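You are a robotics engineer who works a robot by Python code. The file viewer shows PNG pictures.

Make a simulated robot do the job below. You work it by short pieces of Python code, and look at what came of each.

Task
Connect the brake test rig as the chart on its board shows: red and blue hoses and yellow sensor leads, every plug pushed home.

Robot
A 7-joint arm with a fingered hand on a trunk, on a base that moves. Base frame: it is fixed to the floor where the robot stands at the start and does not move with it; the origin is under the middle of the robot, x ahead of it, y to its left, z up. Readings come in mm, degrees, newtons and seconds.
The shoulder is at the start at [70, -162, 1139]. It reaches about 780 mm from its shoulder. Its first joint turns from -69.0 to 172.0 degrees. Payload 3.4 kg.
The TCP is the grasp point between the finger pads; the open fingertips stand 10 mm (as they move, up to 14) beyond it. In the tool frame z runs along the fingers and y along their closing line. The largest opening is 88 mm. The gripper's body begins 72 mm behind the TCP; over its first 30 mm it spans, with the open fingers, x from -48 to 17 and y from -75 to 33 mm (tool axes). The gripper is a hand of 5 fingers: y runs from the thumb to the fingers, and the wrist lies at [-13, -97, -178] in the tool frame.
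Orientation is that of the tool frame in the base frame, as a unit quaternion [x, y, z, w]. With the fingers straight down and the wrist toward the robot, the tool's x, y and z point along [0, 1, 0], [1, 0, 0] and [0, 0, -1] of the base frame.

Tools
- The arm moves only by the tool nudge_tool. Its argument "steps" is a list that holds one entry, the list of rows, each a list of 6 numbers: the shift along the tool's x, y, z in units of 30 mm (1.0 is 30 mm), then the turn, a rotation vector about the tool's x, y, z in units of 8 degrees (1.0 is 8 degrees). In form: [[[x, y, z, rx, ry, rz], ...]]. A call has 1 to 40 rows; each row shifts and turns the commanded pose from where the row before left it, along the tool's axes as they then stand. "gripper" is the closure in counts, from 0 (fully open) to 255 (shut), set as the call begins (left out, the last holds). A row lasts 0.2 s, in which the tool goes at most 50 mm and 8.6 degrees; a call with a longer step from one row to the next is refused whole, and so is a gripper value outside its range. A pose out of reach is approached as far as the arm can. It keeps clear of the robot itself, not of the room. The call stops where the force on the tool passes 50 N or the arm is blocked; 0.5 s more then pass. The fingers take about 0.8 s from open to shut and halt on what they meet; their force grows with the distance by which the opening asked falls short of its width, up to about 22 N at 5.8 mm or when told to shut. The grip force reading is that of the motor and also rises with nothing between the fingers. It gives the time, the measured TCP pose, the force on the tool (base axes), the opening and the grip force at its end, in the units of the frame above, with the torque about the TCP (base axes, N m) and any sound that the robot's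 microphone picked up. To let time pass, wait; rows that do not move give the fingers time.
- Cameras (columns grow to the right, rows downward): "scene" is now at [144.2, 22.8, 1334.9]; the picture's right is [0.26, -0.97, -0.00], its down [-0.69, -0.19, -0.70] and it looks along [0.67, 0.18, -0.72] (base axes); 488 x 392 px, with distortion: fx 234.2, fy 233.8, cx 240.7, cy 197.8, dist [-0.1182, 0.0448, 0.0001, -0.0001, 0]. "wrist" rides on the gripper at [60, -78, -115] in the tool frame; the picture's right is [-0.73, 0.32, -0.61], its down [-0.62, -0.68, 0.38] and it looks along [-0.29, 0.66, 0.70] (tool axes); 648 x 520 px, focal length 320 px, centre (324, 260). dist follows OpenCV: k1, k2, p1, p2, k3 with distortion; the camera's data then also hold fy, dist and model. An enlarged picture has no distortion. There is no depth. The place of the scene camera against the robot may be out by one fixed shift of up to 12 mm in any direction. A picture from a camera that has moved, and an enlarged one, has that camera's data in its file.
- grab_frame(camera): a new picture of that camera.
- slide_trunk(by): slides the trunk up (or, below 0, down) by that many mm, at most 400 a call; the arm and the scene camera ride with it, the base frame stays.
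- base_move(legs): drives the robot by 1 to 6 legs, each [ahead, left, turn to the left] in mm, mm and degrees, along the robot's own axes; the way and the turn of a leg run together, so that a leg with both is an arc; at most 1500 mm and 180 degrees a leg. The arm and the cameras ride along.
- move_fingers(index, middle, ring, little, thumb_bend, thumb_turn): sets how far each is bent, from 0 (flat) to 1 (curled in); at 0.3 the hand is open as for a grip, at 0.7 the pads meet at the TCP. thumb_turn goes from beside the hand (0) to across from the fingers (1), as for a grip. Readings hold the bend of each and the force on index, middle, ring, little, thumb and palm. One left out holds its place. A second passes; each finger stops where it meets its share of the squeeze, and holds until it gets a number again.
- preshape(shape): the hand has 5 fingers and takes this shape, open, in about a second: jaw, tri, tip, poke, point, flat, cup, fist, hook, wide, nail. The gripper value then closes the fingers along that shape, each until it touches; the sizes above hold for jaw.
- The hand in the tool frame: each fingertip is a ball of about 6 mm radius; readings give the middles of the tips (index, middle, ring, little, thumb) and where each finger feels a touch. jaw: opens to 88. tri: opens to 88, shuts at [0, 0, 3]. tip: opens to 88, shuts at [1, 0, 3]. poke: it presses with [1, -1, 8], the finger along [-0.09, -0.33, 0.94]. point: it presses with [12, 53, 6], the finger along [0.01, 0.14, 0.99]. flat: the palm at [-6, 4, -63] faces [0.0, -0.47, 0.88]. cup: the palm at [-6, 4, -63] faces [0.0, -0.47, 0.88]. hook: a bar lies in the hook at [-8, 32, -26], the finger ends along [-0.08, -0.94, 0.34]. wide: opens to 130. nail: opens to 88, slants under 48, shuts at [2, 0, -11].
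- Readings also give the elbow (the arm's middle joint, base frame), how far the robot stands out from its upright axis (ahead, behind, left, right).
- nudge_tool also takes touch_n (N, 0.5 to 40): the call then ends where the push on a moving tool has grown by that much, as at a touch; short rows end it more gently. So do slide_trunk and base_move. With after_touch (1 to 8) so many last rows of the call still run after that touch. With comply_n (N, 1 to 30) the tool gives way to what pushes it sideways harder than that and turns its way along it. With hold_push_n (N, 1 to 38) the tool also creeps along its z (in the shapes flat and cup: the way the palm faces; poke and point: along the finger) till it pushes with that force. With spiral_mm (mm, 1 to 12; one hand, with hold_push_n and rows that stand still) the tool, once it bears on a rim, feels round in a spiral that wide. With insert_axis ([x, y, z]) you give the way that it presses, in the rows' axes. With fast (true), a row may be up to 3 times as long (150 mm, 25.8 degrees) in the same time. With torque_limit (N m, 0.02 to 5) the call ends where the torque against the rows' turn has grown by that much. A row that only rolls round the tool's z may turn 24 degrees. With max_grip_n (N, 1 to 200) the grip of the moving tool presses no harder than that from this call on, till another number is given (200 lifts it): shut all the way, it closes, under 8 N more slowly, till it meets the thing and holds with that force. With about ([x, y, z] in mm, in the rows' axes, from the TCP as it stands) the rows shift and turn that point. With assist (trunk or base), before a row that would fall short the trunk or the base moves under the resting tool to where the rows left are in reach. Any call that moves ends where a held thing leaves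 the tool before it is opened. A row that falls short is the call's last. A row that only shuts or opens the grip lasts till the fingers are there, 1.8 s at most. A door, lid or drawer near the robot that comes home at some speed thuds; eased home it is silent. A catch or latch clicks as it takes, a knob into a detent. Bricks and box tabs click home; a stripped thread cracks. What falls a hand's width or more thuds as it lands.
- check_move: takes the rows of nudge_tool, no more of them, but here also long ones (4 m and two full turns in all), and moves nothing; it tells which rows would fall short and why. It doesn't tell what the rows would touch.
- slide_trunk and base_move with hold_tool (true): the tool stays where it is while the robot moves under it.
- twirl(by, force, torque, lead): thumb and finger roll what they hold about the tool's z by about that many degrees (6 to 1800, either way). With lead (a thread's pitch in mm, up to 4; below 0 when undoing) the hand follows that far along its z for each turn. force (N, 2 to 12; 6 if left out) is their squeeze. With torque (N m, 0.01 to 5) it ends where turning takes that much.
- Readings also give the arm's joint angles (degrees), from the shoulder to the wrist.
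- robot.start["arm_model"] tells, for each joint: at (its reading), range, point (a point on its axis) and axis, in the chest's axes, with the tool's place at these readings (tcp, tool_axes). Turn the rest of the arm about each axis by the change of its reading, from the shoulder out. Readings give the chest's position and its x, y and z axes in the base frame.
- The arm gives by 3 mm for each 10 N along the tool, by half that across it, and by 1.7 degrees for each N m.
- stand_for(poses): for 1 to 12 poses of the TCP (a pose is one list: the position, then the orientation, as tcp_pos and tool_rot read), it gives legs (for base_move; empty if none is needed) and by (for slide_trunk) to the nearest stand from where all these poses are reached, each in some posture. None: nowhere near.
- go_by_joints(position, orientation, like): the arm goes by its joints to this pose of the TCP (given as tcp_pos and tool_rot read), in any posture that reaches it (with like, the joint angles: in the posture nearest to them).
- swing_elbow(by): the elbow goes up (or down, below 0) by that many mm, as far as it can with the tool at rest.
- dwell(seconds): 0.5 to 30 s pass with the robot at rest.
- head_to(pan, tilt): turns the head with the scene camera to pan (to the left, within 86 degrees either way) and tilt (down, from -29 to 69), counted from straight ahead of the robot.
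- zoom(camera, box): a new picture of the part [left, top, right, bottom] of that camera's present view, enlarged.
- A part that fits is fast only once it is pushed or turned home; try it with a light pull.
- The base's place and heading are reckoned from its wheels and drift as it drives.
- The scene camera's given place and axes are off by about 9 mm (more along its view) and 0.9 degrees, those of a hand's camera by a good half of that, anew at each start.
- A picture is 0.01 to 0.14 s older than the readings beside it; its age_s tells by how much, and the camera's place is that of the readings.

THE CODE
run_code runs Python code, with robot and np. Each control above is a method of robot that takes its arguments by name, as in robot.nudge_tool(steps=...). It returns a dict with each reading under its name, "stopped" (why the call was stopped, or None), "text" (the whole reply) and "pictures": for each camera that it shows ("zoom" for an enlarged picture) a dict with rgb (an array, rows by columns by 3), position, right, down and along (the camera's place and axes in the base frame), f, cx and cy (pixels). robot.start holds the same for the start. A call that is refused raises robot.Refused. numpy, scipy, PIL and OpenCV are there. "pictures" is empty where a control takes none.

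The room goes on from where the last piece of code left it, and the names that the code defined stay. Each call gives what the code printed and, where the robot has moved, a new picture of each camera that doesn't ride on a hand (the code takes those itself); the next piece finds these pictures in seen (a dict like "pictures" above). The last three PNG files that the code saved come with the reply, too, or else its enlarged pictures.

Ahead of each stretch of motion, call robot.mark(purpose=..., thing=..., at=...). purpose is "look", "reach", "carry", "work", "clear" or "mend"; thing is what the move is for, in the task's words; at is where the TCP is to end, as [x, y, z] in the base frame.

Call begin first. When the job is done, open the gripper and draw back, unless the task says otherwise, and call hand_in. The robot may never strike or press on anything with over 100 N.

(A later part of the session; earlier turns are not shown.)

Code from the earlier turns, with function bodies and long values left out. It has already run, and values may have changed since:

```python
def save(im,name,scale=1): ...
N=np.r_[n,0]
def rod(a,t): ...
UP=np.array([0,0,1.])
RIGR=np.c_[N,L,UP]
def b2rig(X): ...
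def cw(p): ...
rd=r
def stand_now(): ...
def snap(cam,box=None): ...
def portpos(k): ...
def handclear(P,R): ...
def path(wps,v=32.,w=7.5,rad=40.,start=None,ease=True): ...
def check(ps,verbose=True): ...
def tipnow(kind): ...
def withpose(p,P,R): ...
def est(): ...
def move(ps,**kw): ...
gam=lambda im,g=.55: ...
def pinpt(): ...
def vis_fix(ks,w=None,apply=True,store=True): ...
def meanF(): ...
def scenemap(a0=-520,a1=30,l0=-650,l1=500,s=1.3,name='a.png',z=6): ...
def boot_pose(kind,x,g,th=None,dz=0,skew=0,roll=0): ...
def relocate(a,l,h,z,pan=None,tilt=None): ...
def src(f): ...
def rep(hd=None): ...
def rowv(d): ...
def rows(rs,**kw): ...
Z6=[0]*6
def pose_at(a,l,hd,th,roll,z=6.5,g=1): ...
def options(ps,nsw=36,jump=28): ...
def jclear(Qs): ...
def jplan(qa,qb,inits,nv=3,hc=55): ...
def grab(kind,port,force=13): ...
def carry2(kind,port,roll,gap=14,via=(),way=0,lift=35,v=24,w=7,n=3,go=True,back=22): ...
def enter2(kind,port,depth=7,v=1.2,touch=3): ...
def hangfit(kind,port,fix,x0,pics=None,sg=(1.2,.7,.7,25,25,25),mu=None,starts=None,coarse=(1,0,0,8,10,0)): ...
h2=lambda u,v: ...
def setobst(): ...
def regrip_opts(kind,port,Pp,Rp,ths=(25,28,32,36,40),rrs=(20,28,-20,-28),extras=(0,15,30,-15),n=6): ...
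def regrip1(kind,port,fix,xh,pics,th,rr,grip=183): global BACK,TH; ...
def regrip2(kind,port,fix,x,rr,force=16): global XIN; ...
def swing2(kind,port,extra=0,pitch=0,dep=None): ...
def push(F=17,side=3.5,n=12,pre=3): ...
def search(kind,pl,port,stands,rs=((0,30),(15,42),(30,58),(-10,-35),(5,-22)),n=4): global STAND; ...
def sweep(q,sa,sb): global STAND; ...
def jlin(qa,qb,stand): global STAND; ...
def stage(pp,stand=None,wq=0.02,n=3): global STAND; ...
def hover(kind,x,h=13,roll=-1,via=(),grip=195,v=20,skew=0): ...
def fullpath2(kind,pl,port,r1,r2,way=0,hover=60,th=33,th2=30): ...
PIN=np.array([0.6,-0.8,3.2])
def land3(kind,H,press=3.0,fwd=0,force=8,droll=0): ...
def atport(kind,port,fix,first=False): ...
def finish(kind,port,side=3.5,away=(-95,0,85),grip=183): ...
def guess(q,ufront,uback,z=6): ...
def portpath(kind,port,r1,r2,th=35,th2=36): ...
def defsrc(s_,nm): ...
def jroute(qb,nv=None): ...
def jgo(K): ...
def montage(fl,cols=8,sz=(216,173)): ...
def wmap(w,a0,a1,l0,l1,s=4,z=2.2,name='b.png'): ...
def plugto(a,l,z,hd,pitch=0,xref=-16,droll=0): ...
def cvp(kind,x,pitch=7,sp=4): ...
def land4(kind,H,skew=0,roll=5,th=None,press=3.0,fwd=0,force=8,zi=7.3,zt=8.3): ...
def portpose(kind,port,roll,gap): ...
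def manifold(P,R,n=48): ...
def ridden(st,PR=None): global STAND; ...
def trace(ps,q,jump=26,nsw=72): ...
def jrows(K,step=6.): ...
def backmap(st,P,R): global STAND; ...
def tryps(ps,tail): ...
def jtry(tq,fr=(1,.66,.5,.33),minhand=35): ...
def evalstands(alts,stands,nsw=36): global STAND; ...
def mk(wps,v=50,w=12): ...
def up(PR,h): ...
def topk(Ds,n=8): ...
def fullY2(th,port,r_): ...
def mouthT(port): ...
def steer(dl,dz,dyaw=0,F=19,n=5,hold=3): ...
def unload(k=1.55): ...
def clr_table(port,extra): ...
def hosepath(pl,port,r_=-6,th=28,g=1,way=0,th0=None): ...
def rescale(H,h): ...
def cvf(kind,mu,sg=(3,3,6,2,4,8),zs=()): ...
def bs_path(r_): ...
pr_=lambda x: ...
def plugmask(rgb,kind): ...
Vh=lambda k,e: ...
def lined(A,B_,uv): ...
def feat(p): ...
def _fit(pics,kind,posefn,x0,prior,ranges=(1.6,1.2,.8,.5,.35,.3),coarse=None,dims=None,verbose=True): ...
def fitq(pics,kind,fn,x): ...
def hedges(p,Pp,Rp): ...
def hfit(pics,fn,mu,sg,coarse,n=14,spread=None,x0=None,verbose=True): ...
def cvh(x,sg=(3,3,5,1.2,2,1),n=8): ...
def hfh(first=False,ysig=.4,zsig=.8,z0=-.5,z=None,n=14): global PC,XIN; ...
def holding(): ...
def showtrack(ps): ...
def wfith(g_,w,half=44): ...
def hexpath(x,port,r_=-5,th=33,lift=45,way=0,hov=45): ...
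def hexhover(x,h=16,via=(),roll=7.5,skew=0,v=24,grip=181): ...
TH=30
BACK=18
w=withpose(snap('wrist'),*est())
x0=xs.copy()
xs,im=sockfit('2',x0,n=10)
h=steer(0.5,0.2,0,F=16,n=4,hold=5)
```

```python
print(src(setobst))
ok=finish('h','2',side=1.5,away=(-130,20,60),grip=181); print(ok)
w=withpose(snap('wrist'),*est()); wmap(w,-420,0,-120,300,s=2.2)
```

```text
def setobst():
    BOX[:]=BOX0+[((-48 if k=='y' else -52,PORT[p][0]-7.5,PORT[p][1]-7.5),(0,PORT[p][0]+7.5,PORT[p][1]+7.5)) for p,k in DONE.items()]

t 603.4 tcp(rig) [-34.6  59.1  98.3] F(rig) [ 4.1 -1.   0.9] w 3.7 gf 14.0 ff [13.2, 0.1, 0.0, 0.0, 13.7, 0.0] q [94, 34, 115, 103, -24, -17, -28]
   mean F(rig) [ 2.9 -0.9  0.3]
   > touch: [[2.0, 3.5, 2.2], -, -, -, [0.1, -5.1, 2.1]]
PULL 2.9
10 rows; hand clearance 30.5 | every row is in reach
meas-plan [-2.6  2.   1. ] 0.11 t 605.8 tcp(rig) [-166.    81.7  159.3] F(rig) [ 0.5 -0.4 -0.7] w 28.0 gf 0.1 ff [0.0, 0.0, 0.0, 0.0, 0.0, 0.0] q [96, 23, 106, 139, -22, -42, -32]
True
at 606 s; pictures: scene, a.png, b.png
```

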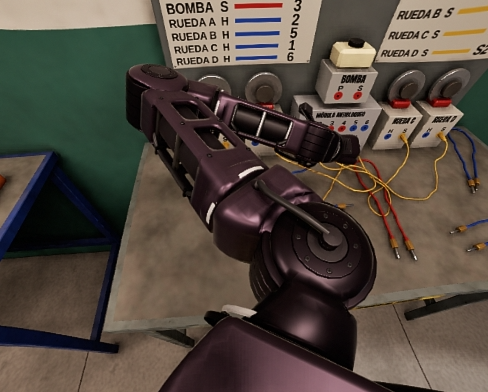

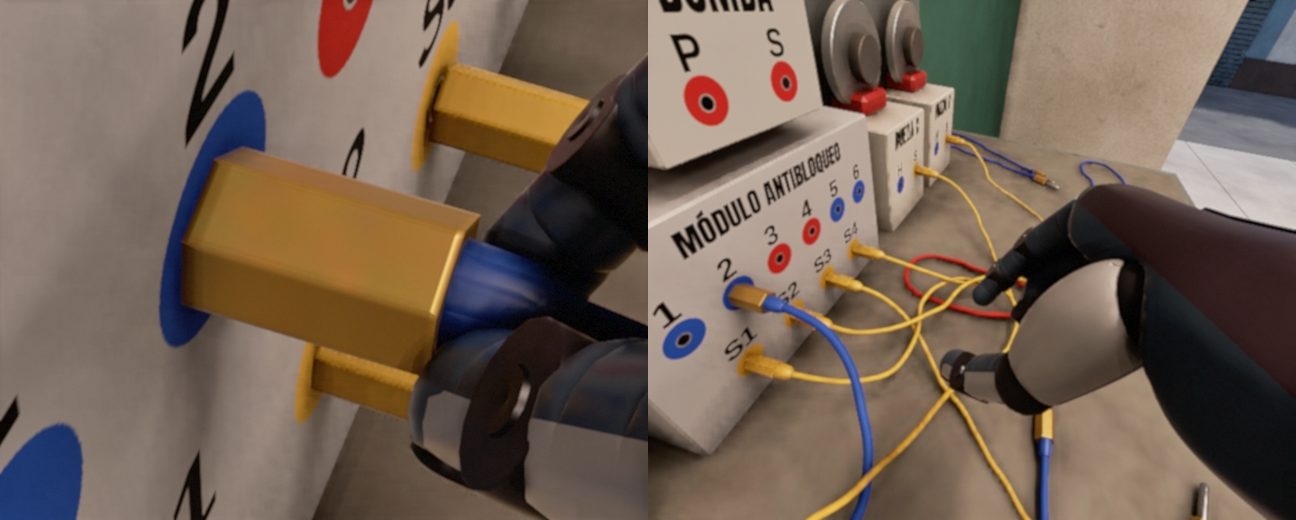

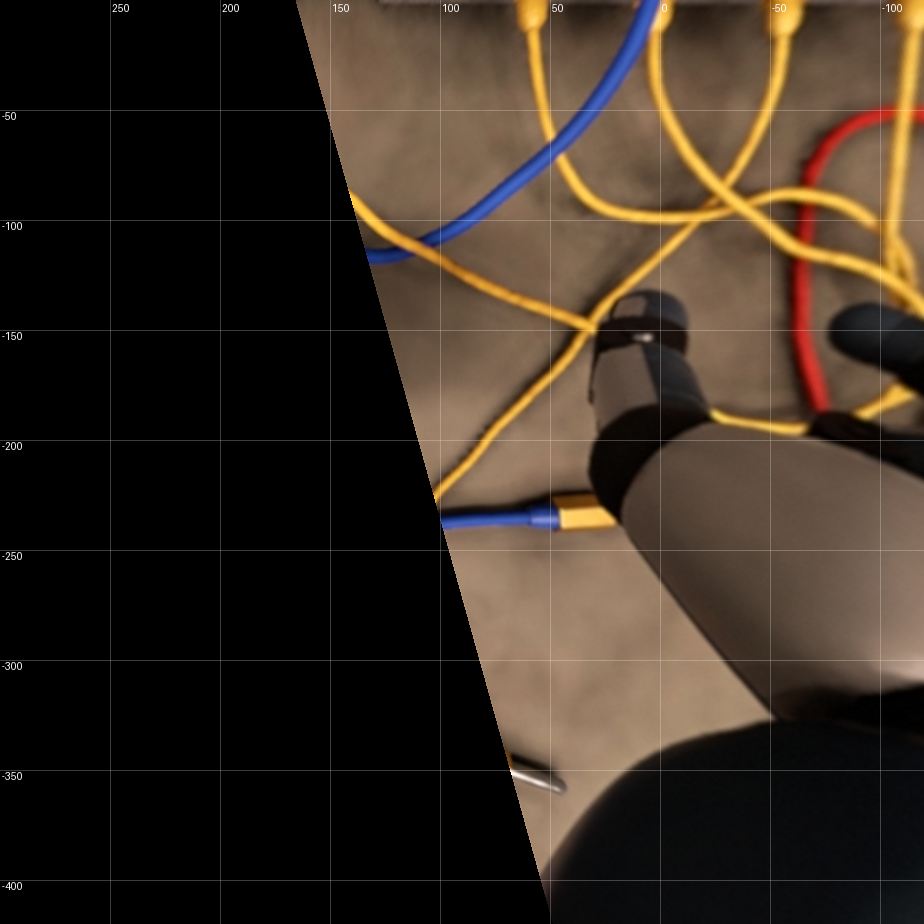

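```python
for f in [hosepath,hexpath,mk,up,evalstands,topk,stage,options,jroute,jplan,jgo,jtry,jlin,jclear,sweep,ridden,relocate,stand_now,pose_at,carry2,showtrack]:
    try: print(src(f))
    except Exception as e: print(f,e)
print(stand_now(),TH,BACK,PIN)
```

```text
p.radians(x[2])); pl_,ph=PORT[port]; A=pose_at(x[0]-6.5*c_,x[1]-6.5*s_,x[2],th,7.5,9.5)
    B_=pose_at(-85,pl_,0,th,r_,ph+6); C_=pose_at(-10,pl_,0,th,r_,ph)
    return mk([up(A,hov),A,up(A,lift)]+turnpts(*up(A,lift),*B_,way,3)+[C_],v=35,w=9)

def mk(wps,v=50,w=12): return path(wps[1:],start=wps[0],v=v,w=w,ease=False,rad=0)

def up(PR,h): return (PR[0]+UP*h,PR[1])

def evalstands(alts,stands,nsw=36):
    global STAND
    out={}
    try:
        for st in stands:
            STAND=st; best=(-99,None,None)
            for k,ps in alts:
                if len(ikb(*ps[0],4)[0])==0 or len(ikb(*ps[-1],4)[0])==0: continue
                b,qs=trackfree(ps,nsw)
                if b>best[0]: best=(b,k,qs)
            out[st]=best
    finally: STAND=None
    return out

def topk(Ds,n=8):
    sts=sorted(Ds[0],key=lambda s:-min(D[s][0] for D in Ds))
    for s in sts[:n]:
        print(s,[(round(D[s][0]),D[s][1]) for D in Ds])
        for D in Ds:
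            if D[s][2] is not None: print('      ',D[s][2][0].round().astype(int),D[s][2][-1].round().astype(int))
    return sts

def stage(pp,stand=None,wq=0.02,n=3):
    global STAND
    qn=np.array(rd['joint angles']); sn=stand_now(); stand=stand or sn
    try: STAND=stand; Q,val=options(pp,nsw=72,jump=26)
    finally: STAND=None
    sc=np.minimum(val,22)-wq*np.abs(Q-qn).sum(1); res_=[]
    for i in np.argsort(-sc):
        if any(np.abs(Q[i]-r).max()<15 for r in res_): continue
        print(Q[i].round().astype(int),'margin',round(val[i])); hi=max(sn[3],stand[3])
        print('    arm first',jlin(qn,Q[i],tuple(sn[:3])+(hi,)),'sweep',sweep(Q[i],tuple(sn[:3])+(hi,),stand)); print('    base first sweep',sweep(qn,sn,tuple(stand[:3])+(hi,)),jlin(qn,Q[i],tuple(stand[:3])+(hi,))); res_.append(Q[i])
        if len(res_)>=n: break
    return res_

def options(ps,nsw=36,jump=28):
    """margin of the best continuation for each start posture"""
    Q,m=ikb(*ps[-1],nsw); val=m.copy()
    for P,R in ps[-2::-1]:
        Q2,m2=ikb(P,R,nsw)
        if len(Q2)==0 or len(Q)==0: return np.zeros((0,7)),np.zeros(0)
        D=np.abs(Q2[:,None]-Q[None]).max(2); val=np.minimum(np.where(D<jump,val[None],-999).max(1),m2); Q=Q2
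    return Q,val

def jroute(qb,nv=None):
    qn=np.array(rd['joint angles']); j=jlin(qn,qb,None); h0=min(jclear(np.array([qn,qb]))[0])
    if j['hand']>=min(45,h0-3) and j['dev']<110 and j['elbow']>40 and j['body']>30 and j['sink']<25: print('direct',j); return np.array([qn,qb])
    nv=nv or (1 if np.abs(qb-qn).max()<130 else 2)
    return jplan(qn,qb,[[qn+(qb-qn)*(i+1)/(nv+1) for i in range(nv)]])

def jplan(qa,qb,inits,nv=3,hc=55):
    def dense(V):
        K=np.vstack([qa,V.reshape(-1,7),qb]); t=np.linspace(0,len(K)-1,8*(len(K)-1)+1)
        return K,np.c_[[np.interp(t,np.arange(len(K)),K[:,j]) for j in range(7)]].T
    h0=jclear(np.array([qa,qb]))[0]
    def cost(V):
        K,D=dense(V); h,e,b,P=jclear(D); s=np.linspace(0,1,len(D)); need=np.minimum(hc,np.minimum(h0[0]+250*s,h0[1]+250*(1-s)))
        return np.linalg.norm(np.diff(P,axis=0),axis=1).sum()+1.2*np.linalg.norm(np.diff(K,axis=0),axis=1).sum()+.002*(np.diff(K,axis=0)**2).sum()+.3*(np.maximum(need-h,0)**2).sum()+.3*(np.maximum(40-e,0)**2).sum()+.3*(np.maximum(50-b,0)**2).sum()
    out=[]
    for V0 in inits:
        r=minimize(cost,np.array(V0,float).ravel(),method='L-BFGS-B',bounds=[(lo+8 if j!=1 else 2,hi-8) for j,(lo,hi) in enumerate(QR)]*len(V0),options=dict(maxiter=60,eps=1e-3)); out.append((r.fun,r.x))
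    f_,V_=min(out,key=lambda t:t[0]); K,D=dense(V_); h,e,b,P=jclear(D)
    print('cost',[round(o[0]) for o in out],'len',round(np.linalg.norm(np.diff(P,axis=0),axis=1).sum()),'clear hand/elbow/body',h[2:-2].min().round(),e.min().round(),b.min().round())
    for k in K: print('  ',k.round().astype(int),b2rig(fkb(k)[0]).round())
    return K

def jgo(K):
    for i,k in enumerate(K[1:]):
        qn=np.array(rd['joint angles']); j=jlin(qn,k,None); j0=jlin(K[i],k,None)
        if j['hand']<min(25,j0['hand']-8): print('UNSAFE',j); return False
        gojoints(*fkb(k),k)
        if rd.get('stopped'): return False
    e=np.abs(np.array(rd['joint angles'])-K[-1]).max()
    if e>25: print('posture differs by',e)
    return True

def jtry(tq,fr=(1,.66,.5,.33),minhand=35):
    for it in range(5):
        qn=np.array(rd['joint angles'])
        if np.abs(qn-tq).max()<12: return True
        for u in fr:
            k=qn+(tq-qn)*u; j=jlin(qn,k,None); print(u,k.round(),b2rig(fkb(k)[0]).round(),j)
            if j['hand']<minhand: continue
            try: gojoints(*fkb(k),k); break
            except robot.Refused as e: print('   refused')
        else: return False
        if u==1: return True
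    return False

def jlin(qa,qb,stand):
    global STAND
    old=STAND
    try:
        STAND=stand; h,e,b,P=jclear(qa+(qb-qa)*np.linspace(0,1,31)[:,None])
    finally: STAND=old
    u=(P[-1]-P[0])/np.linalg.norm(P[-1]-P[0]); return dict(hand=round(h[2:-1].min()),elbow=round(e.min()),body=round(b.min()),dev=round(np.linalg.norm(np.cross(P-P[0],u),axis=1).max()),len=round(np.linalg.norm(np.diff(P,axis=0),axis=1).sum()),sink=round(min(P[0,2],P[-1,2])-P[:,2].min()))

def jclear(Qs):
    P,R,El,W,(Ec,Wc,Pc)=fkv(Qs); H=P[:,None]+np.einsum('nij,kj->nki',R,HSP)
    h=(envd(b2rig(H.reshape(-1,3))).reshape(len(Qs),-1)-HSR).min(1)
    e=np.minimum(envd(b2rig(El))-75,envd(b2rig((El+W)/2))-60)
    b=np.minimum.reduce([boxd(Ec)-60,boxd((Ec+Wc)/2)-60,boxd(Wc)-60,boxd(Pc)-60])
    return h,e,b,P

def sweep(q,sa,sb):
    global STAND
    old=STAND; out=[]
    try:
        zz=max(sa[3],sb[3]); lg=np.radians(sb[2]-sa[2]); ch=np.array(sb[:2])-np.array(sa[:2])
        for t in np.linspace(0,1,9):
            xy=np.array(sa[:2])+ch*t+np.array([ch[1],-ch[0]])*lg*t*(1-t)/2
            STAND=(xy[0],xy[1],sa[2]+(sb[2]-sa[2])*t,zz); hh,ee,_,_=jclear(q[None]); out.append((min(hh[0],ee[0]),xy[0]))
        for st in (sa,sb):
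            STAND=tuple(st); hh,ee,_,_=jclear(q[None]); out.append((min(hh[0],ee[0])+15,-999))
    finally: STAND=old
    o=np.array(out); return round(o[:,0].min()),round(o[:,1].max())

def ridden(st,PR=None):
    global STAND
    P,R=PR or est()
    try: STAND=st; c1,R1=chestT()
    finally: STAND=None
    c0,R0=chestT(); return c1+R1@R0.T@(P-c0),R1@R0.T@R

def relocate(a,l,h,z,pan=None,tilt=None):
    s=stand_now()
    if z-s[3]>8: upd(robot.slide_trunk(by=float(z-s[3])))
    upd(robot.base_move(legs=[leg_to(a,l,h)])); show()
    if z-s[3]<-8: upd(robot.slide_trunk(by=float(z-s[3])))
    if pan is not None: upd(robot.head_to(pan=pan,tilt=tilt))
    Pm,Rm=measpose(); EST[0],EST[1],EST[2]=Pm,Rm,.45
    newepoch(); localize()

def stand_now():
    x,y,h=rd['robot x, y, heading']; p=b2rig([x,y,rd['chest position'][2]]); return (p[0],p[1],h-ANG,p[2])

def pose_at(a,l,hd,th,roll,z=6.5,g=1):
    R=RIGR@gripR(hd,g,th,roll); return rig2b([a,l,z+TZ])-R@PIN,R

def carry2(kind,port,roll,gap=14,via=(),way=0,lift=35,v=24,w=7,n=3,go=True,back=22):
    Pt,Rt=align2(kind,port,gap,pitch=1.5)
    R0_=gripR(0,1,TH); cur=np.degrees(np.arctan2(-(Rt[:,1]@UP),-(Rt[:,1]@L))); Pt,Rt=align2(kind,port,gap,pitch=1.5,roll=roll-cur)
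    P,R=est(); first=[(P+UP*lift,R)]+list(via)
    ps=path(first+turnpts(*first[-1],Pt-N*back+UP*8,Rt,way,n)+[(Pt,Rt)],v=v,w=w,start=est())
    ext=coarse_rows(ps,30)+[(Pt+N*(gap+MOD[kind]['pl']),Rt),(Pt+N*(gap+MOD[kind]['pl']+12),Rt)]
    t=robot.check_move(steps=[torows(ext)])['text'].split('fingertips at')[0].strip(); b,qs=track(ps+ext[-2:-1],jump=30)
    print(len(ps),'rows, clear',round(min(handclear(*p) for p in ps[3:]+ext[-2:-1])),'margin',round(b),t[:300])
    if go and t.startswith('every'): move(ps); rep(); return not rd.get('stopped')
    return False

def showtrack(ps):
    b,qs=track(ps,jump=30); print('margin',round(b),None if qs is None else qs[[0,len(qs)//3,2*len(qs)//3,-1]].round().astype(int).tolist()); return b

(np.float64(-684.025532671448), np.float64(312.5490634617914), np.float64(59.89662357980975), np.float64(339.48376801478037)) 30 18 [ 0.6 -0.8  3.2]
at 606 s; pictures: none, as the robot has not moved
```

```python
w=withpose(snap('wrist'),*est()); g_=guess(cw(w),(397,410),(397,439),7); print(g_)
x,im=wfith(g_,w); save(im,'a.png'); print(x); xB1b=x
pp=hosepath(x[:3],'AH',r_=-5,th=32); res_=stage(pp)
Pg,Rg=boot_pose('h',x,1,th=32,roll=1.5); ps=path([(Pg+UP*45,Rg),(Pg+UP*14,Rg)],start=est(),v=24,rad=15); check(ps); showtrack(ps+pp[2:])
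```

```text
(np.float64(-232.40263761372609), np.float64(37.98893881556663), np.float64(-85.78192951790712))
   62.3 [-232.6   39.   -86.    -0.9   -1.2    0. ]
[-232.557   39.029  -86.033   -0.894   -1.203    0.01 ]
[102  41 118 102  26  45 -30] margin 12
    arm first {'hand': 77, 'elbow': 148, 'body': 221, 'dev': 72, 'len': 203, 'sink': 0} sweep (71, -684)
    base first sweep (130, -684) {'hand': 77, 'elbow': 148, 'body': 221, 'dev': 72, 'len': 203, 'sink': 0}
[115  46 120 102   5  42 -12] margin 12
    arm first {'hand': 74, 'elbow': 151, 'body': 221, 'dev': 57, 'len': 175, 'sink': 0} sweep (71, -684)
    base first sweep (130, -684) {'hand': 74, 'elbow': 151, 'body': 221, 'dev': 57, 'len': 175, 'sink': 0}
[ 90  36 115 102  43  53 -43] margin 12
    arm first {'hand': 79, 'elbow': 148, 'body': 221, 'dev': 88, 'len': 236, 'sink': 0} sweep (71, -684)
    base first sweep (130, -684) {'hand': 79, 'elbow': 148, 'body': 221, 'dev': 88, 'len': 236, 'sink': 0}
15 rows; hand clearance 23.3 | every row is in reach
margin 7 [[114, 28, 110, 137, 0, -34, -61], [100, 30, 118, 114, 30, 25, -47], [85, 17, 116, 108, 51, 49, -51], [93, -2, 126, 82, 8, 32, -41]]
at 606 s; pictures: scene, a.png
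```

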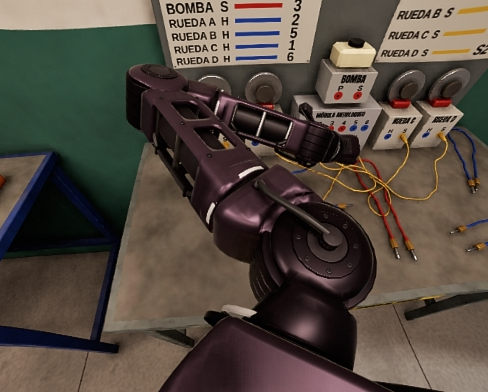

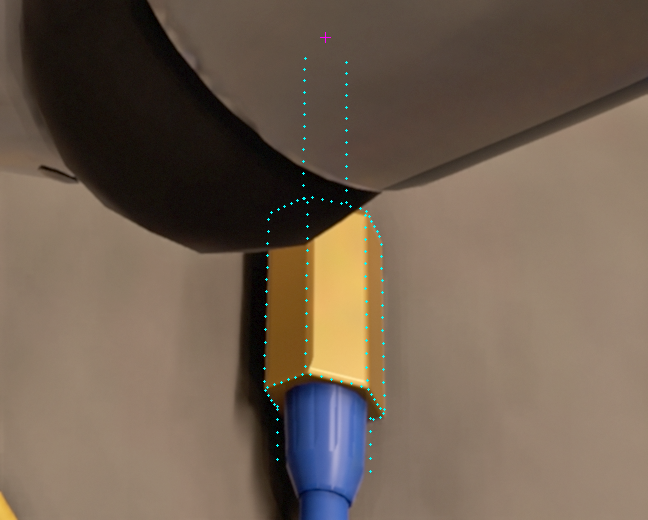

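```python
TH=32; BACK=18
Pg,Rg=boot_pose('h',xB1b,1,roll=1.5); robot.mark(purpose='reach',thing='second plug of the blue hose from socket 2',at=Pg.tolist())
ps=path([(Pg+UP*45,Rg),(Pg+UP*14,Rg)],start=est(),v=24,rad=15)
if check(ps+[(Pg,Rg)]):
    move(ps,gripper=188); H=cvh(xB1b); s=scenemap(a0=-520,a1=30,l0=-200,l1=620,s=1.3,name='b.png')
```

```text
16 rows; hand clearance 9.3 | every row is in reach
meas-plan [-0.7 -0.9  0.1] 0.62 t 609.2 tcp(rig) [-235.2   58.8   22.6] F(rig) [0.7 1.1 0.4] w 23.8 gf 0.1 ff [0.0, 0.0, 0.0, 0.0, 0.0, 0.0] q [109, 51, 130, 99, 0, 39, -3]
   80.1 [-233.9   38.9  -85.9   -0.2    0.3    0.3]
   61.4 [-233.8   39.   -86.    -0.1    2.3    0.3]
boot - pinch (along,left,up) [ -0.36  -0.79 -13.16] yaw 0.5
at 609 s; pictures: scene, a.png, b.png
```

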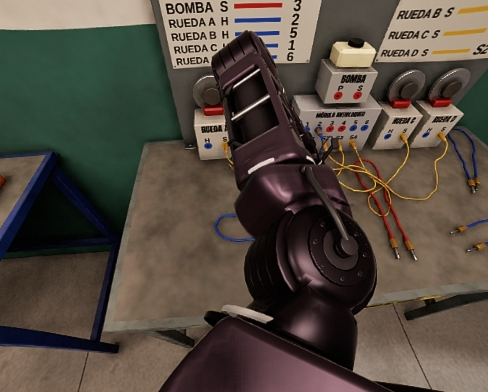

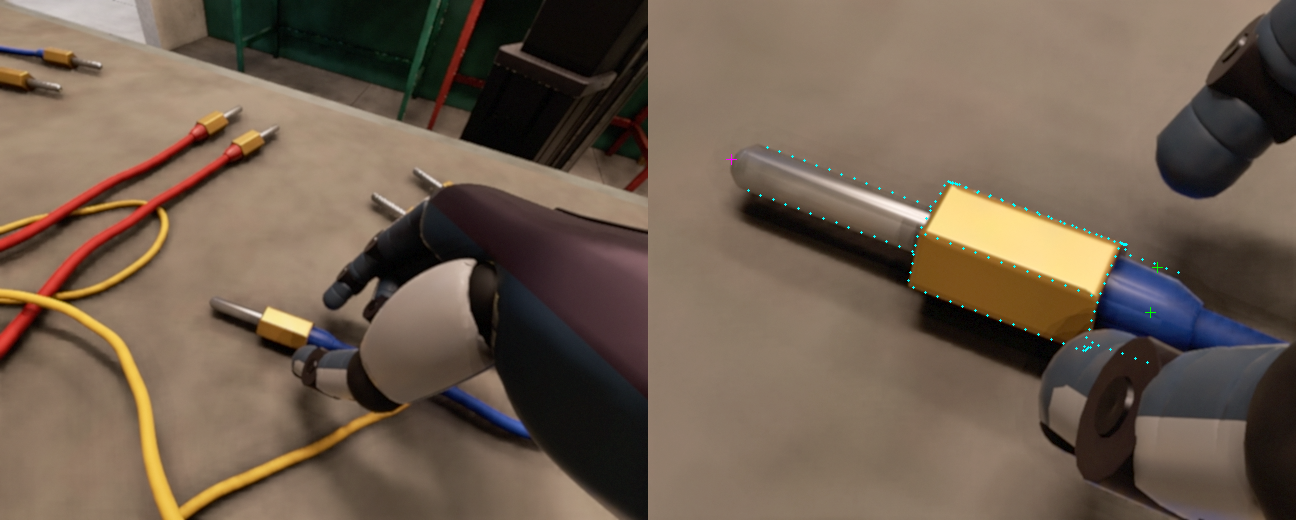

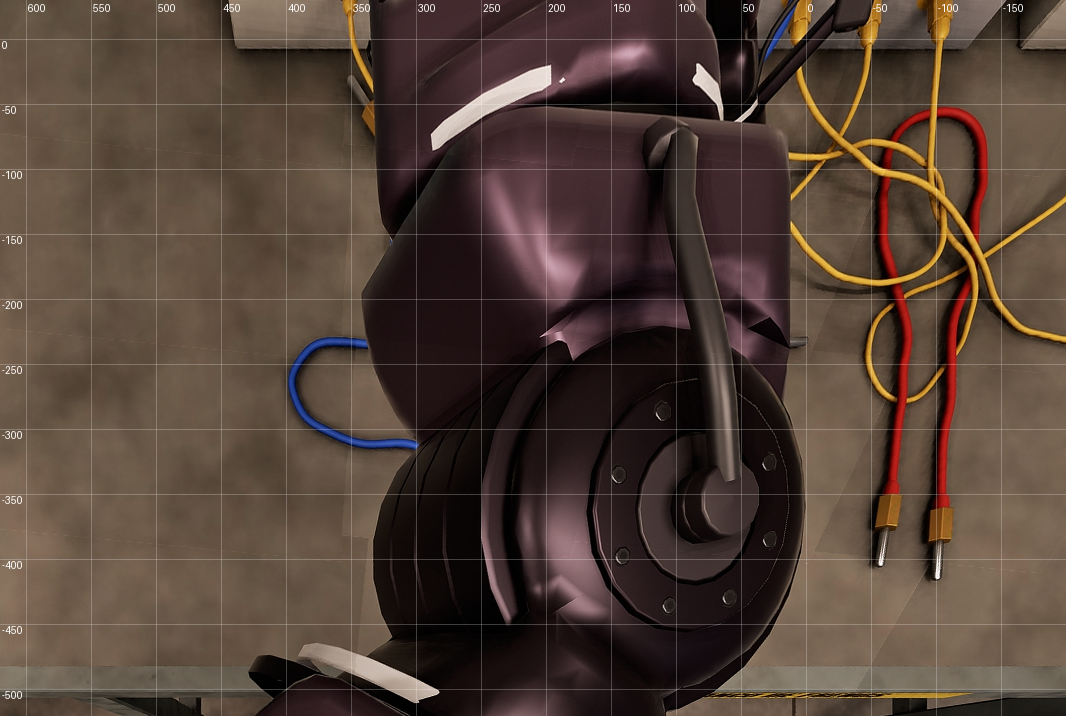

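```python
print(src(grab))
if land4('h',H,roll=1.5,press=3.4,force=10,zi=6.6,zt=7.6):
    r=rows([Z6]*4,gripper=255,max_grip_n=10); rep(H['hd']); print(meanF())
```

```text
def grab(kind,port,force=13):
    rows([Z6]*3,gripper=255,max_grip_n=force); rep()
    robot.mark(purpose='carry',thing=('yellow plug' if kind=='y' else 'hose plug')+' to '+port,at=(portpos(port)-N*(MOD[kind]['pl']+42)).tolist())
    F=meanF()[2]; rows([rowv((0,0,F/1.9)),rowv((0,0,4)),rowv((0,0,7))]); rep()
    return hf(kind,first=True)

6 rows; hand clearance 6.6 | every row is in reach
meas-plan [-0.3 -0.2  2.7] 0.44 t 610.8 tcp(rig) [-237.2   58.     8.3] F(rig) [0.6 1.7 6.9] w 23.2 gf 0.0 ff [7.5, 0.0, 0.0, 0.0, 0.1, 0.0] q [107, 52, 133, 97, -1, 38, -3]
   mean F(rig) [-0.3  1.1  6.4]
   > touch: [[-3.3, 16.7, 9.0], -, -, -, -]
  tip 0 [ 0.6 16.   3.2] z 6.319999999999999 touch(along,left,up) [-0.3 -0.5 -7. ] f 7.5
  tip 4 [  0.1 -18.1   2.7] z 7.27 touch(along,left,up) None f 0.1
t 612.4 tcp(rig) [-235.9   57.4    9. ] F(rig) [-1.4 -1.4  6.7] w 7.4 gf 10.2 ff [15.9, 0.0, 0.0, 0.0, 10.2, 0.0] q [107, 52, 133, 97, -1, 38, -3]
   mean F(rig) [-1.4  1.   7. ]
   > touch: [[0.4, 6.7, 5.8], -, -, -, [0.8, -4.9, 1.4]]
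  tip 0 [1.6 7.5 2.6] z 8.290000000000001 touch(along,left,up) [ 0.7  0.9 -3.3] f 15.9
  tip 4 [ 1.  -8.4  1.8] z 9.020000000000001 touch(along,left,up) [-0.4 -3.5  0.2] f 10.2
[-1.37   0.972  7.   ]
at 612 s; pictures: scene
```

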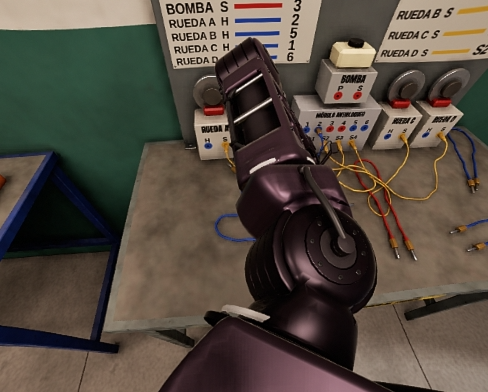

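```python
robot.mark(purpose='carry',thing='blue hose plug to RUEDA A H',at=(portpos('AH')-N*72).tolist())
F=meanF()[2]; rows([rowv((0,0,F/2.6)),rowv((0,0,4)),rowv((0,0,7)),rowv((0,0,10)),rowv((0,0,8))],max_grip_n=14); rep(H['hd'])
im=hfh(first=True); save(im,'a.png')
```

```text
t 613.9 tcp(rig) [-236.    57.6   37.3] F(rig) [-0.5 -0.8 -0.2] w 5.3 gf 6.5 ff [5.9, 0.0, 0.0, 0.0, 5.9, 0.1] q [113, 50, 126, 101, 0, 39, -6]
   > touch: [[0.3, 4.9, 3.4], -, -, -, [-0.1, -5.0, 2.0]]
  tip 0 [1.7 8.3 2.9] z 36.629999999999995 touch(along,left,up) [-1.   3.4 -1.1] f 5.9
  tip 4 [ -1.1 -10.3   2.6] z 35.91 touch(along,left,up) [ 0.6 -5.3  0.9] f 5.9
   84.0 [ 1.5 -0.3 -0.1  7.2 -2.3  5.1]
   58.4 [ 1.  -0.4 -0.1  8.  -3.6  5. ]
plug axis [ 0.201 -0.979  0.036] centre [-232.1   37.1   36. ] in tool [16.9 -2.1 12.4]
  PC [ 0.16 -0.15  2.72]
at 614 s; pictures: scene, a.png
```

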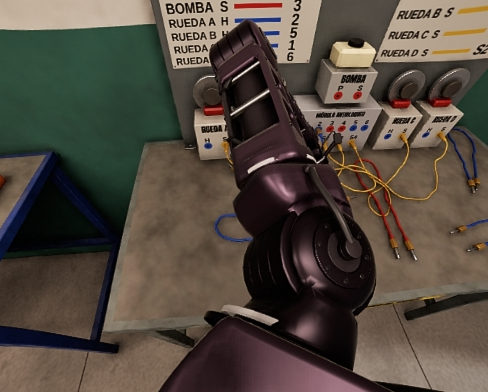

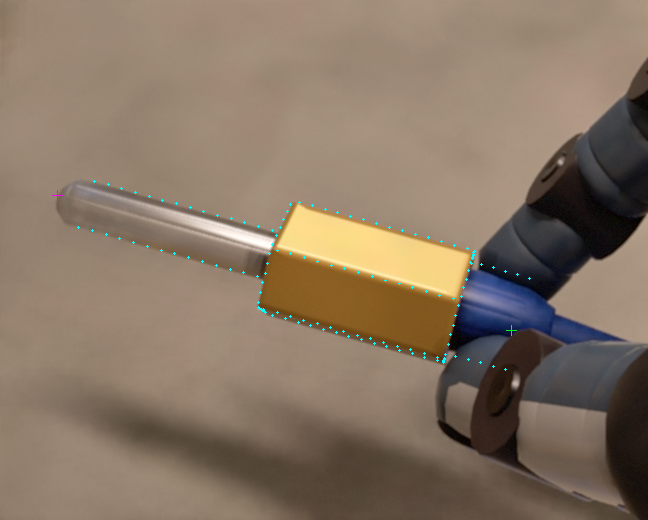

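```python
wp=[plugto(-228,85,105,-68),plugto(-200,190,140,-40),plugto(-175,290,130,-15,droll=-3)]
Pt,Rt=portpose('h','AH',-5,14)
ps=path(wp,start=est(),v=22,w=5,rad=40); full=path(wp+[(Pt-N*25+UP*12,Rt),(Pt,Rt),(Pt+N*45,Rt)],start=est(),v=25,w=8,ease=False)
check(full); showtrack(full)
if check(ps):
    move(ps); rep(); im=hfh(); w=snap('wrist'); save(np.hstack([gam(w['rgb'],.8),im]),'a.png')
```

```text
21 rows; hand clearance 22.8 | every row is in reach
margin 12 [[102, 39, 120, 105, 26, 41, -31], [111, 4, 117, 126, 28, 30, -51], [109, -9, 133, 113, 2, 28, -30], [93, -1, 126, 78, 11, 43, -39]]
16 rows; hand clearance 38.5 | every row is in reach
meas-plan [ 0.7  1.4 -1.2] 0.25 t 617.5 tcp(rig) [-178.6  292.7  130. ] F(rig) [ 0.   0.4 -0.2] w 5.6 gf 6.0 ff [6.0, 0.1, 0.0, 0.1, 6.2, 0.1] q [121, -2, 136, 126, -17, 24, -13]
   > touch: [[1.1, 4.5, 1.8], -, -, -, [0.4, -6.2, 1.8]]
  tip 0 [0.5 8.2 3.2] z 129.01000000000002 touch(along,left,up) [1.3 3.5 1.4] f 6.0
  tip 4 [ -1.1 -10.3   2.6] z 128.11 touch(along,left,up) [-0.7 -4.1  1.6] f 6.2
   62.9 [ 1.2 -0.1  0.4  5.5 -2.2  1.7]
   62.9 [ 1.5 -0.2  0.1  7.6 -6.   1.4]
   62.3 [ 1.2 -0.2  0.5  5.5 -2.   0.2]
plug axis [ 0.958 -0.287 -0.005] centre [-159.1  287.4  128.9] in tool [17.1 -2.2 11.5]
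  PC [ 0.33 -0.51  2.35]
at 618 s; pictures: scene, a.png
```

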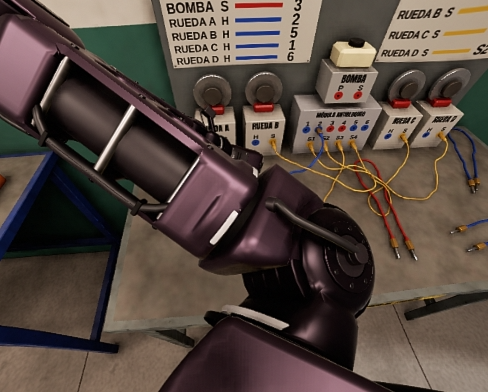

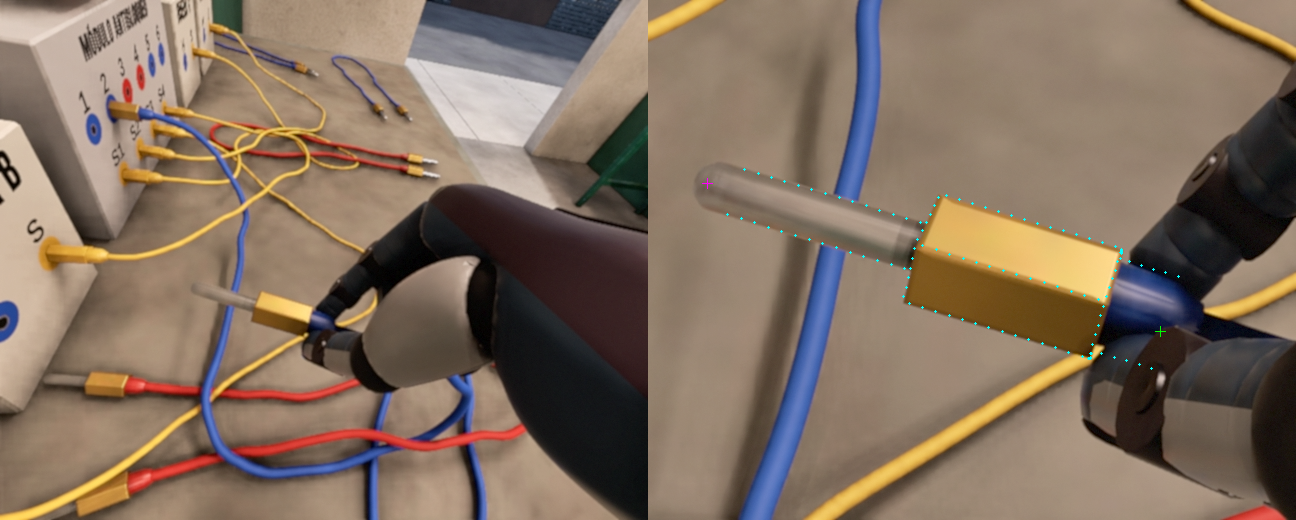

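```python
Pt,Rt=portpose('h','AH',-5,12)
ps=path([plugto(-150,370,115,-6,droll=-2),(Pt-N*22+UP*12,Rt),(Pt,Rt)],start=est(),v=17,w=4,rad=30)
if check(ps):
    move(ps); rep(); w=withpose(snap('wrist'),*est()); vis_fix(['AH'],w,store=False); im=hfh(); print('tip-port',(tipnow('h')-b2rig(portpos('AH'))).round(2)); save(np.hstack([gam(w['rgb'],.8),im]),'a.png')
```

```text
14 rows; hand clearance 37.6 | every row is in reach
meas-plan [0.3 0.8 0.6] 0.26 t 621.1 tcp(rig) [-73.8 408.9  60.1] F(rig) [ 0.3 -0.2 -0.3] w 5.2 gf 6.9 ff [6.1, 0.1, 0.1, 0.2, 6.2, 0.1] q [107, 4, 147, 91, -31, 38, -6]
   > touch: [[1.2, 3.9, 2.4], -, -, -, [-1.4, -6.2, 2.0]]
  tip 0 [1.3 8.1 2.7] z 59.959999999999994 touch(along,left,up) [ 0.2  4.2 -0.2] f 6.1
  tip 4 [-3.  -9.2  2.1] z 56.75 touch(along,left,up) [ 1.  -3.   1.2] f 6.2
  hole AH off(l,z) [-1.17 -1.46] r 3.7 46
  fix [0.69 0.27 0.2 ]
   63.9 [  1.4  -0.2   0.3  22.8   1.4 -10.2]
   63.9 [ 1.3 -0.1  0.8 22.8  1.8 -7.1]
   58.5 [  1.2  -0.2   0.3  21.1   3.7 -10.9]
plug axis [ 0.954  0.289 -0.084] centre [-53.6 414.6  57. ] in tool [15.2 -7.4 11.9]
  PC [-0.   -0.64  2.31]
tip-port [-13.99  18.17  -4.42]
at 621 s; pictures: scene, a.png
```

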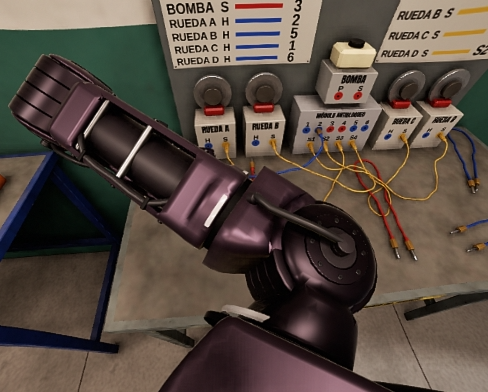

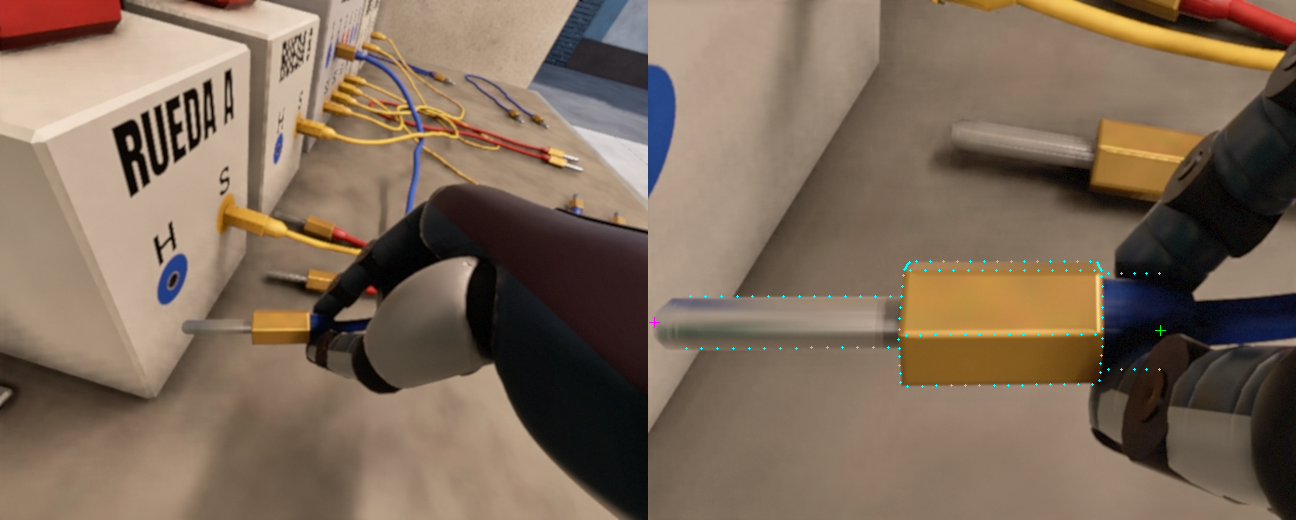

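```python
defsrc('''def aimtip(port,gap,yaw=0,pitch=0,roll=None,dl=0,dz=0):
    """tool pose that gives the held hose plug this yaw / nose-down pitch, tip gap before the port"""
    P,R=est(); Pp,Rp=plugnow(); ax=Rp[:,0]; h_=np.arctan2(ax@L,ax@N); D=rod(UP,-h_); a2=D@ax
    D=rod(L,np.arctan2(a2@UP,a2@N)+np.radians(pitch))@D
    if roll is not None: Rt=D@R; D=rod(N,np.radians(roll)-np.arctan2(-(Rt[:,1]@UP),-(Rt[:,1]@L)))@D
    D=rod(UP,np.radians(yaw))@D; tip=Pp+ax*(MOD['h']['Lh']/2+MOD['h']['pl'])
    return portpos(port)+RIGR@np.array([-gap,dl,dz])+D@(P-tip),D@R''','aimtip')
defsrc('''def tipchk(port,fix,z0=0,zsig=1.):
    w=withpose(snap('wrist'),*est()); vis_fix(fix,w,store=False); im=hfh(zsig=zsig,z0=z0); e=tipnow('h')-b2rig(portpos(port)); ax=plugnow()[1][:,0]@RIGR
    print('tip-port',e.round(2),'yaw',np.degrees(np.arctan2(ax[1],ax[0])).round(1),'nose-up',np.degrees(np.arcsin(ax[2])).round(1)); save(np.hstack([gam(w['rgb'],.8),im]),'a.png'); return e''','tipchk')
robot.mark(purpose='work',thing='push the blue hose plug into RUEDA A H',at=(portpos('AH')-N*32).tolist())
Pt,Rt=aimtip('AH',6,yaw=3,pitch=1,roll=-4); print(handclear(Pt+N*36,Rt))
ps=path([(Pt,Rt)],start=est(),v=5,w=3.5)
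if check(ps+[(Pt+N*40,Rt)]): move(ps); rep(); tipchk('AH',['AH'],z0=.3)
```

```text
24.27729042477028
8 rows; hand clearance 20.3 | every row is in reach
meas-plan [-1.9 -0.8  0.1] 0.22 t 623.7 tcp(rig) [-69.7 405.1  60.8] F(rig) [ 0.7 -0.1  0. ] w 5.2 gf 6.5 ff [6.2, 0.0, 0.0, 0.1, 6.3, 0.0] q [104, 6, 147, 82, -21, 50, -5]
   > touch: [[0.7, 3.9, 1.4], -, -, -, [-1.4, -5.4, 2.7]]
  tip 0 [1.3 8.1 2.7] z 60.48 touch(along,left,up) [0.3 4.4 0.5] f 6.2
  tip 4 [-3.  -9.2  2.1] z 57.48 touch(along,left,up) [ 0.3 -4.1  0.6] f 6.3
  hole AH off(l,z) [-1.33 -2.05] r 3.78 40
  fix [0.74 0.16 0.21]
   66.8 [  1.7  -0.1   0.6  24.3   1.9 -10.1]
   65.1 [  1.5  -0.1   0.7  23.4   3.3 -10.3]
   63.6 [  1.5  -0.1   0.7  22.5   4.8 -10.8]
plug axis [ 0.996  0.08  -0.028] centre [-47.7 406.6  59.1] in tool [15.1 -8.  11.7]
  PC [-0.26 -0.64  2.18]
tip-port [-6.34  1.49 -0.11] yaw 4.6 nose-up -1.6
at 624 s; pictures: scene, a.png
```

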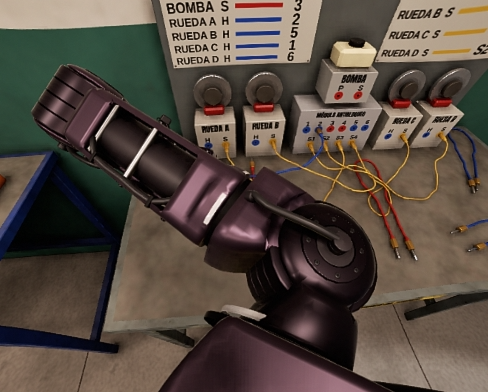

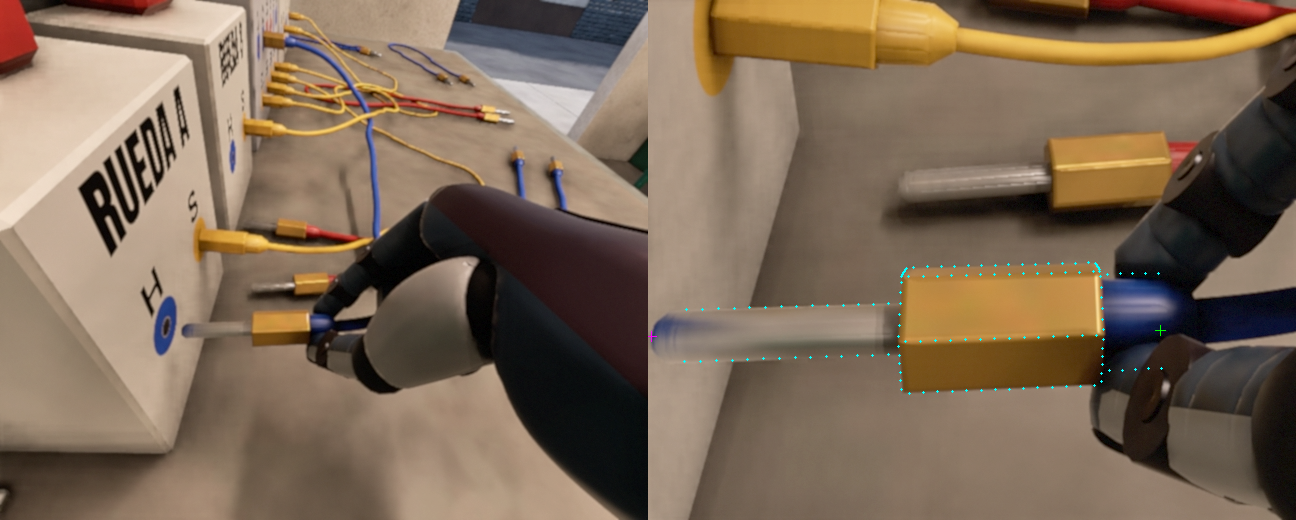

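```python
defsrc('''def enter3(port,d1=5,d2=13,touch=3,v=1.6):
    """tip into the hole, then the tail onto the axis"""
    e=b2rig(portpos(port))-tipnow('h'); Pp,Rp=plugnow(); eb=b2rig(portpos(port))-b2rig(Pp-Rp[:,0]*18)
    print('tip err',e.round(1),'boot err',eb[1:].round(1))
    move(rel((max(e[0]-2,.3),e[1],e[2]),(e[0]+d1*.6,e[1],e[2]),(e[0]+d1+2,(e[1]+eb[1])/2,(e[2]+eb[2])/2),(e[0]+d2,eb[1],eb[2]),v=v),touch_n=touch); rep()''','enter3')
enter3('AH')
xs=np.array([12,0,0,-15,0,0.]); sockchk('AH',['AH'])
```

```text
tip err [ 6.3 -1.5  0.1] boot err [ 3.3 -1.6]
STOPPED: stopped in row 14: the force on the tool changed by as much as was asked; the commanded pose now lies on the row's line, as far along as the tool got
meas-plan [-3.  -1.7  0.1] 0.05 t 627.3 tcp(rig) [-51.6 407.3  59.2] F(rig) [-1.  -1.3 -0.5] w 5.5 gf 9.0 ff [8.8, 0.0, 0.1, 0.1, 8.5, 0.1] q [100, 6, 142, 76, -13, 52, -11]
   > touch: [[1.7, 4.4, 1.4], -, -, -, [-1.1, -5.4, 0.4]]
  tip 0 [1.3 8.1 2.7] z 59.22 touch(along,left,up) [0.9 3.7 1.1] f 8.8
  tip 4 [-3.  -9.2  2.1] z 56.239999999999995 touch(along,left,up) [-0.6 -3.6  2.7] f 8.5
  no hole
   65.0 [  9.4   0.8   0.4 -11.9  -1.2   0.5]
   65.0 [  9.4   0.8   0.4 -11.8  -1.1   0.5]
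   65.0 [  9.4   0.8   0.4 -11.8  -1.1   0.5]
boot [-50.1 406.6  58.9] boot-pinch [ 1.1 -0.8  1.9]
pinch [-51.4 406.8  57. ] off axis [-1.6 -1. ] theta 31.5 yaw -19.6
at 627 s; pictures: scene, a.png
```

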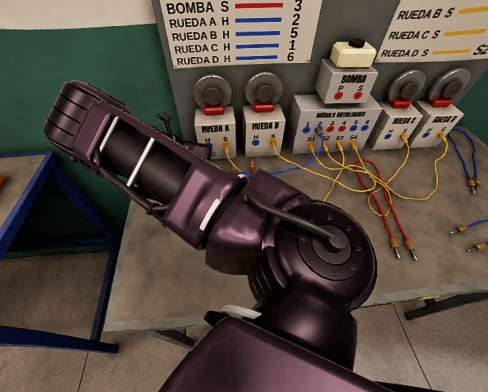

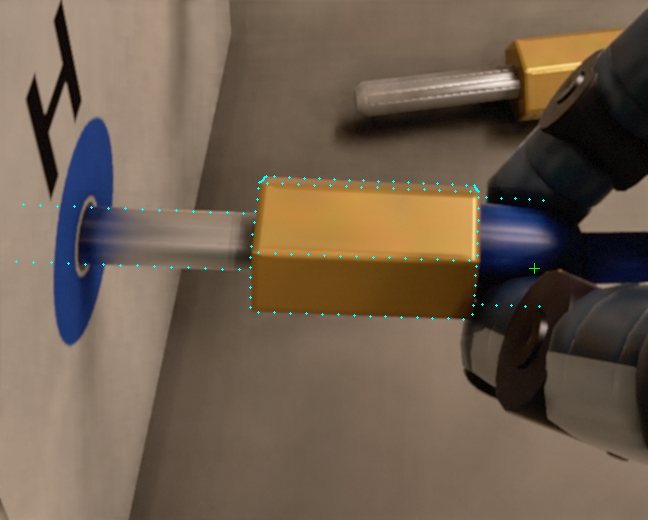

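```python
P,R=est(); pc=R.T@(pinpt()-P); Rn=rod(UP,np.radians(6))@R; Pn=pinpt()+RIGR@np.array([9.5,0.8,-0.3])-Rn@pc
move(path([(Pn,Rn)],start=(P,R),v=2.5,w=2,ease=False),touch_n=7); rep(); print(mouthT('AH')); sockchk('AH',[])
```

```text
meas-plan [ 0.  -1.   0.9] 0.3 t 628.6 tcp(rig) [-42.  407.1  60.5] F(rig) [-3.9 -0.3 -1.4] w 3.9 gf 14.2 ff [14.0, 0.0, 0.0, 0.0, 12.5, 0.0] q [101, 6, 141, 78, -16, 46, -13]
   > touch: [[1.9, 4.1, 2.6], -, -, -, [-2.1, -4.2, 0.9]]
  tip 0 [2.1 6.6 3.3] z 59.589999999999996 touch(along,left,up) [0.1 2.6 0.3] f 14.0
  tip 4 [-4.5 -8.2  1.6] z 56.379999999999995 touch(along,left,up) [ 0.6 -4.1  2.2] f 12.5
(array([-10., -74., -64.]), array([-12.,  -7., -70.]), array([-3.913, -0.264, -1.4  ]))
  no hole
   66.5 [ 17.3   0.9   1.2 -12.3  -1.4   0.8]
   66.4 [ 17.3   0.9   1.2 -12.3  -1.4   0.8]
   66.4 [ 17.3   0.9   1.2 -12.3  -1.4   0.8]
boot [-42.2 406.4  59.7] boot-pinch [-0.3 -1.2  2.5]
pinch [-42.  407.   57.2] off axis [-1.5 -0.8] theta 32.6 yaw -13.9
at 629 s; pictures: scene, a.png
```

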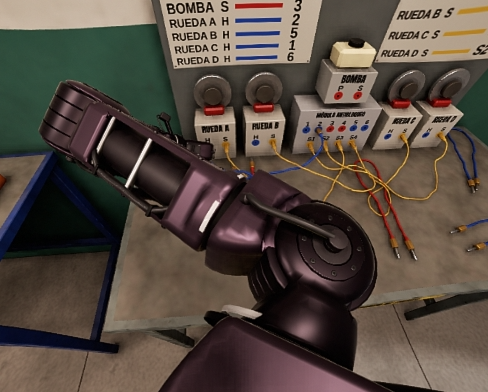

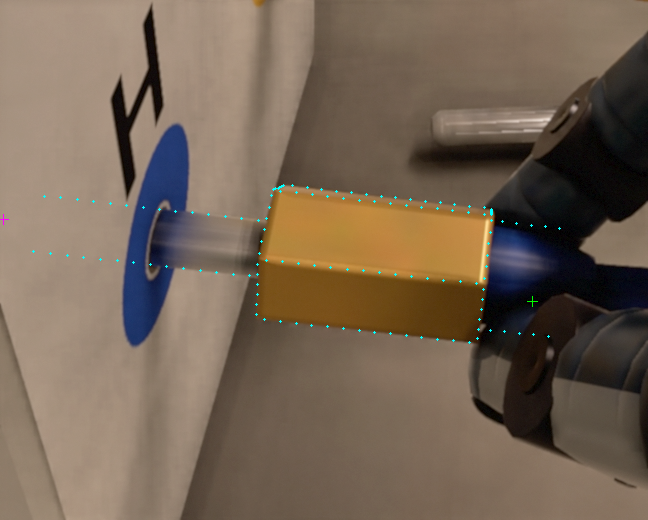

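```python
h=steer(1.8,-0.5,0,F=16,n=4,hold=8); print(h,mouthT('AH')); sockchk('AH',[])
```

```text
t 631.2 tcp(rig) [-38.1 408.6  59.7] F(rig) [-16.6   0.3  -3.5] w 4.2 gf 13.6 ff [23.3, 0.0, 0.0, 0.0, 11.7, 0.0] q [100, 7, 142, 75, -15, 48, -14]
   mean F(rig) [-12.3  -0.7  -1.7]
   > touch: [[1.8, 6.7, 4.2], -, -, -, [-3.8, -2.3, 0.3]]
  tip 0 [0.8 7.  3.2] z 58.05 touch(along,left,up) [ 1.4 -0.1 -0.3] f 23.3
  tip 4 [-4.5 -6.2  1.2] z 55.94 touch(along,left,up) [-0.9 -3.7  1.4] f 11.7
False (array([ -15.,  -95., -112.]), array([ -15.,  -17., -140.]), array([-12.318,  -0.672,  -1.73 ]))
  no hole
   69.1 [ 19.3   6.5  -6.8 -17.   -1.    0.9]
   69.1 [ 19.3   6.5  -6.8 -17.   -0.9   0.9]
   69.0 [ 19.3   6.4  -6.8 -17.   -1.    0.9]
boot [-39.6 403.   54.1] boot-pinch [-1.1 -5.2 -2.1]
pinch [-38.7 407.6  56.2] off axis [-0.9 -1.8] theta 32.4 yaw -14.2
at 631 s; pictures: scene, a.png
```

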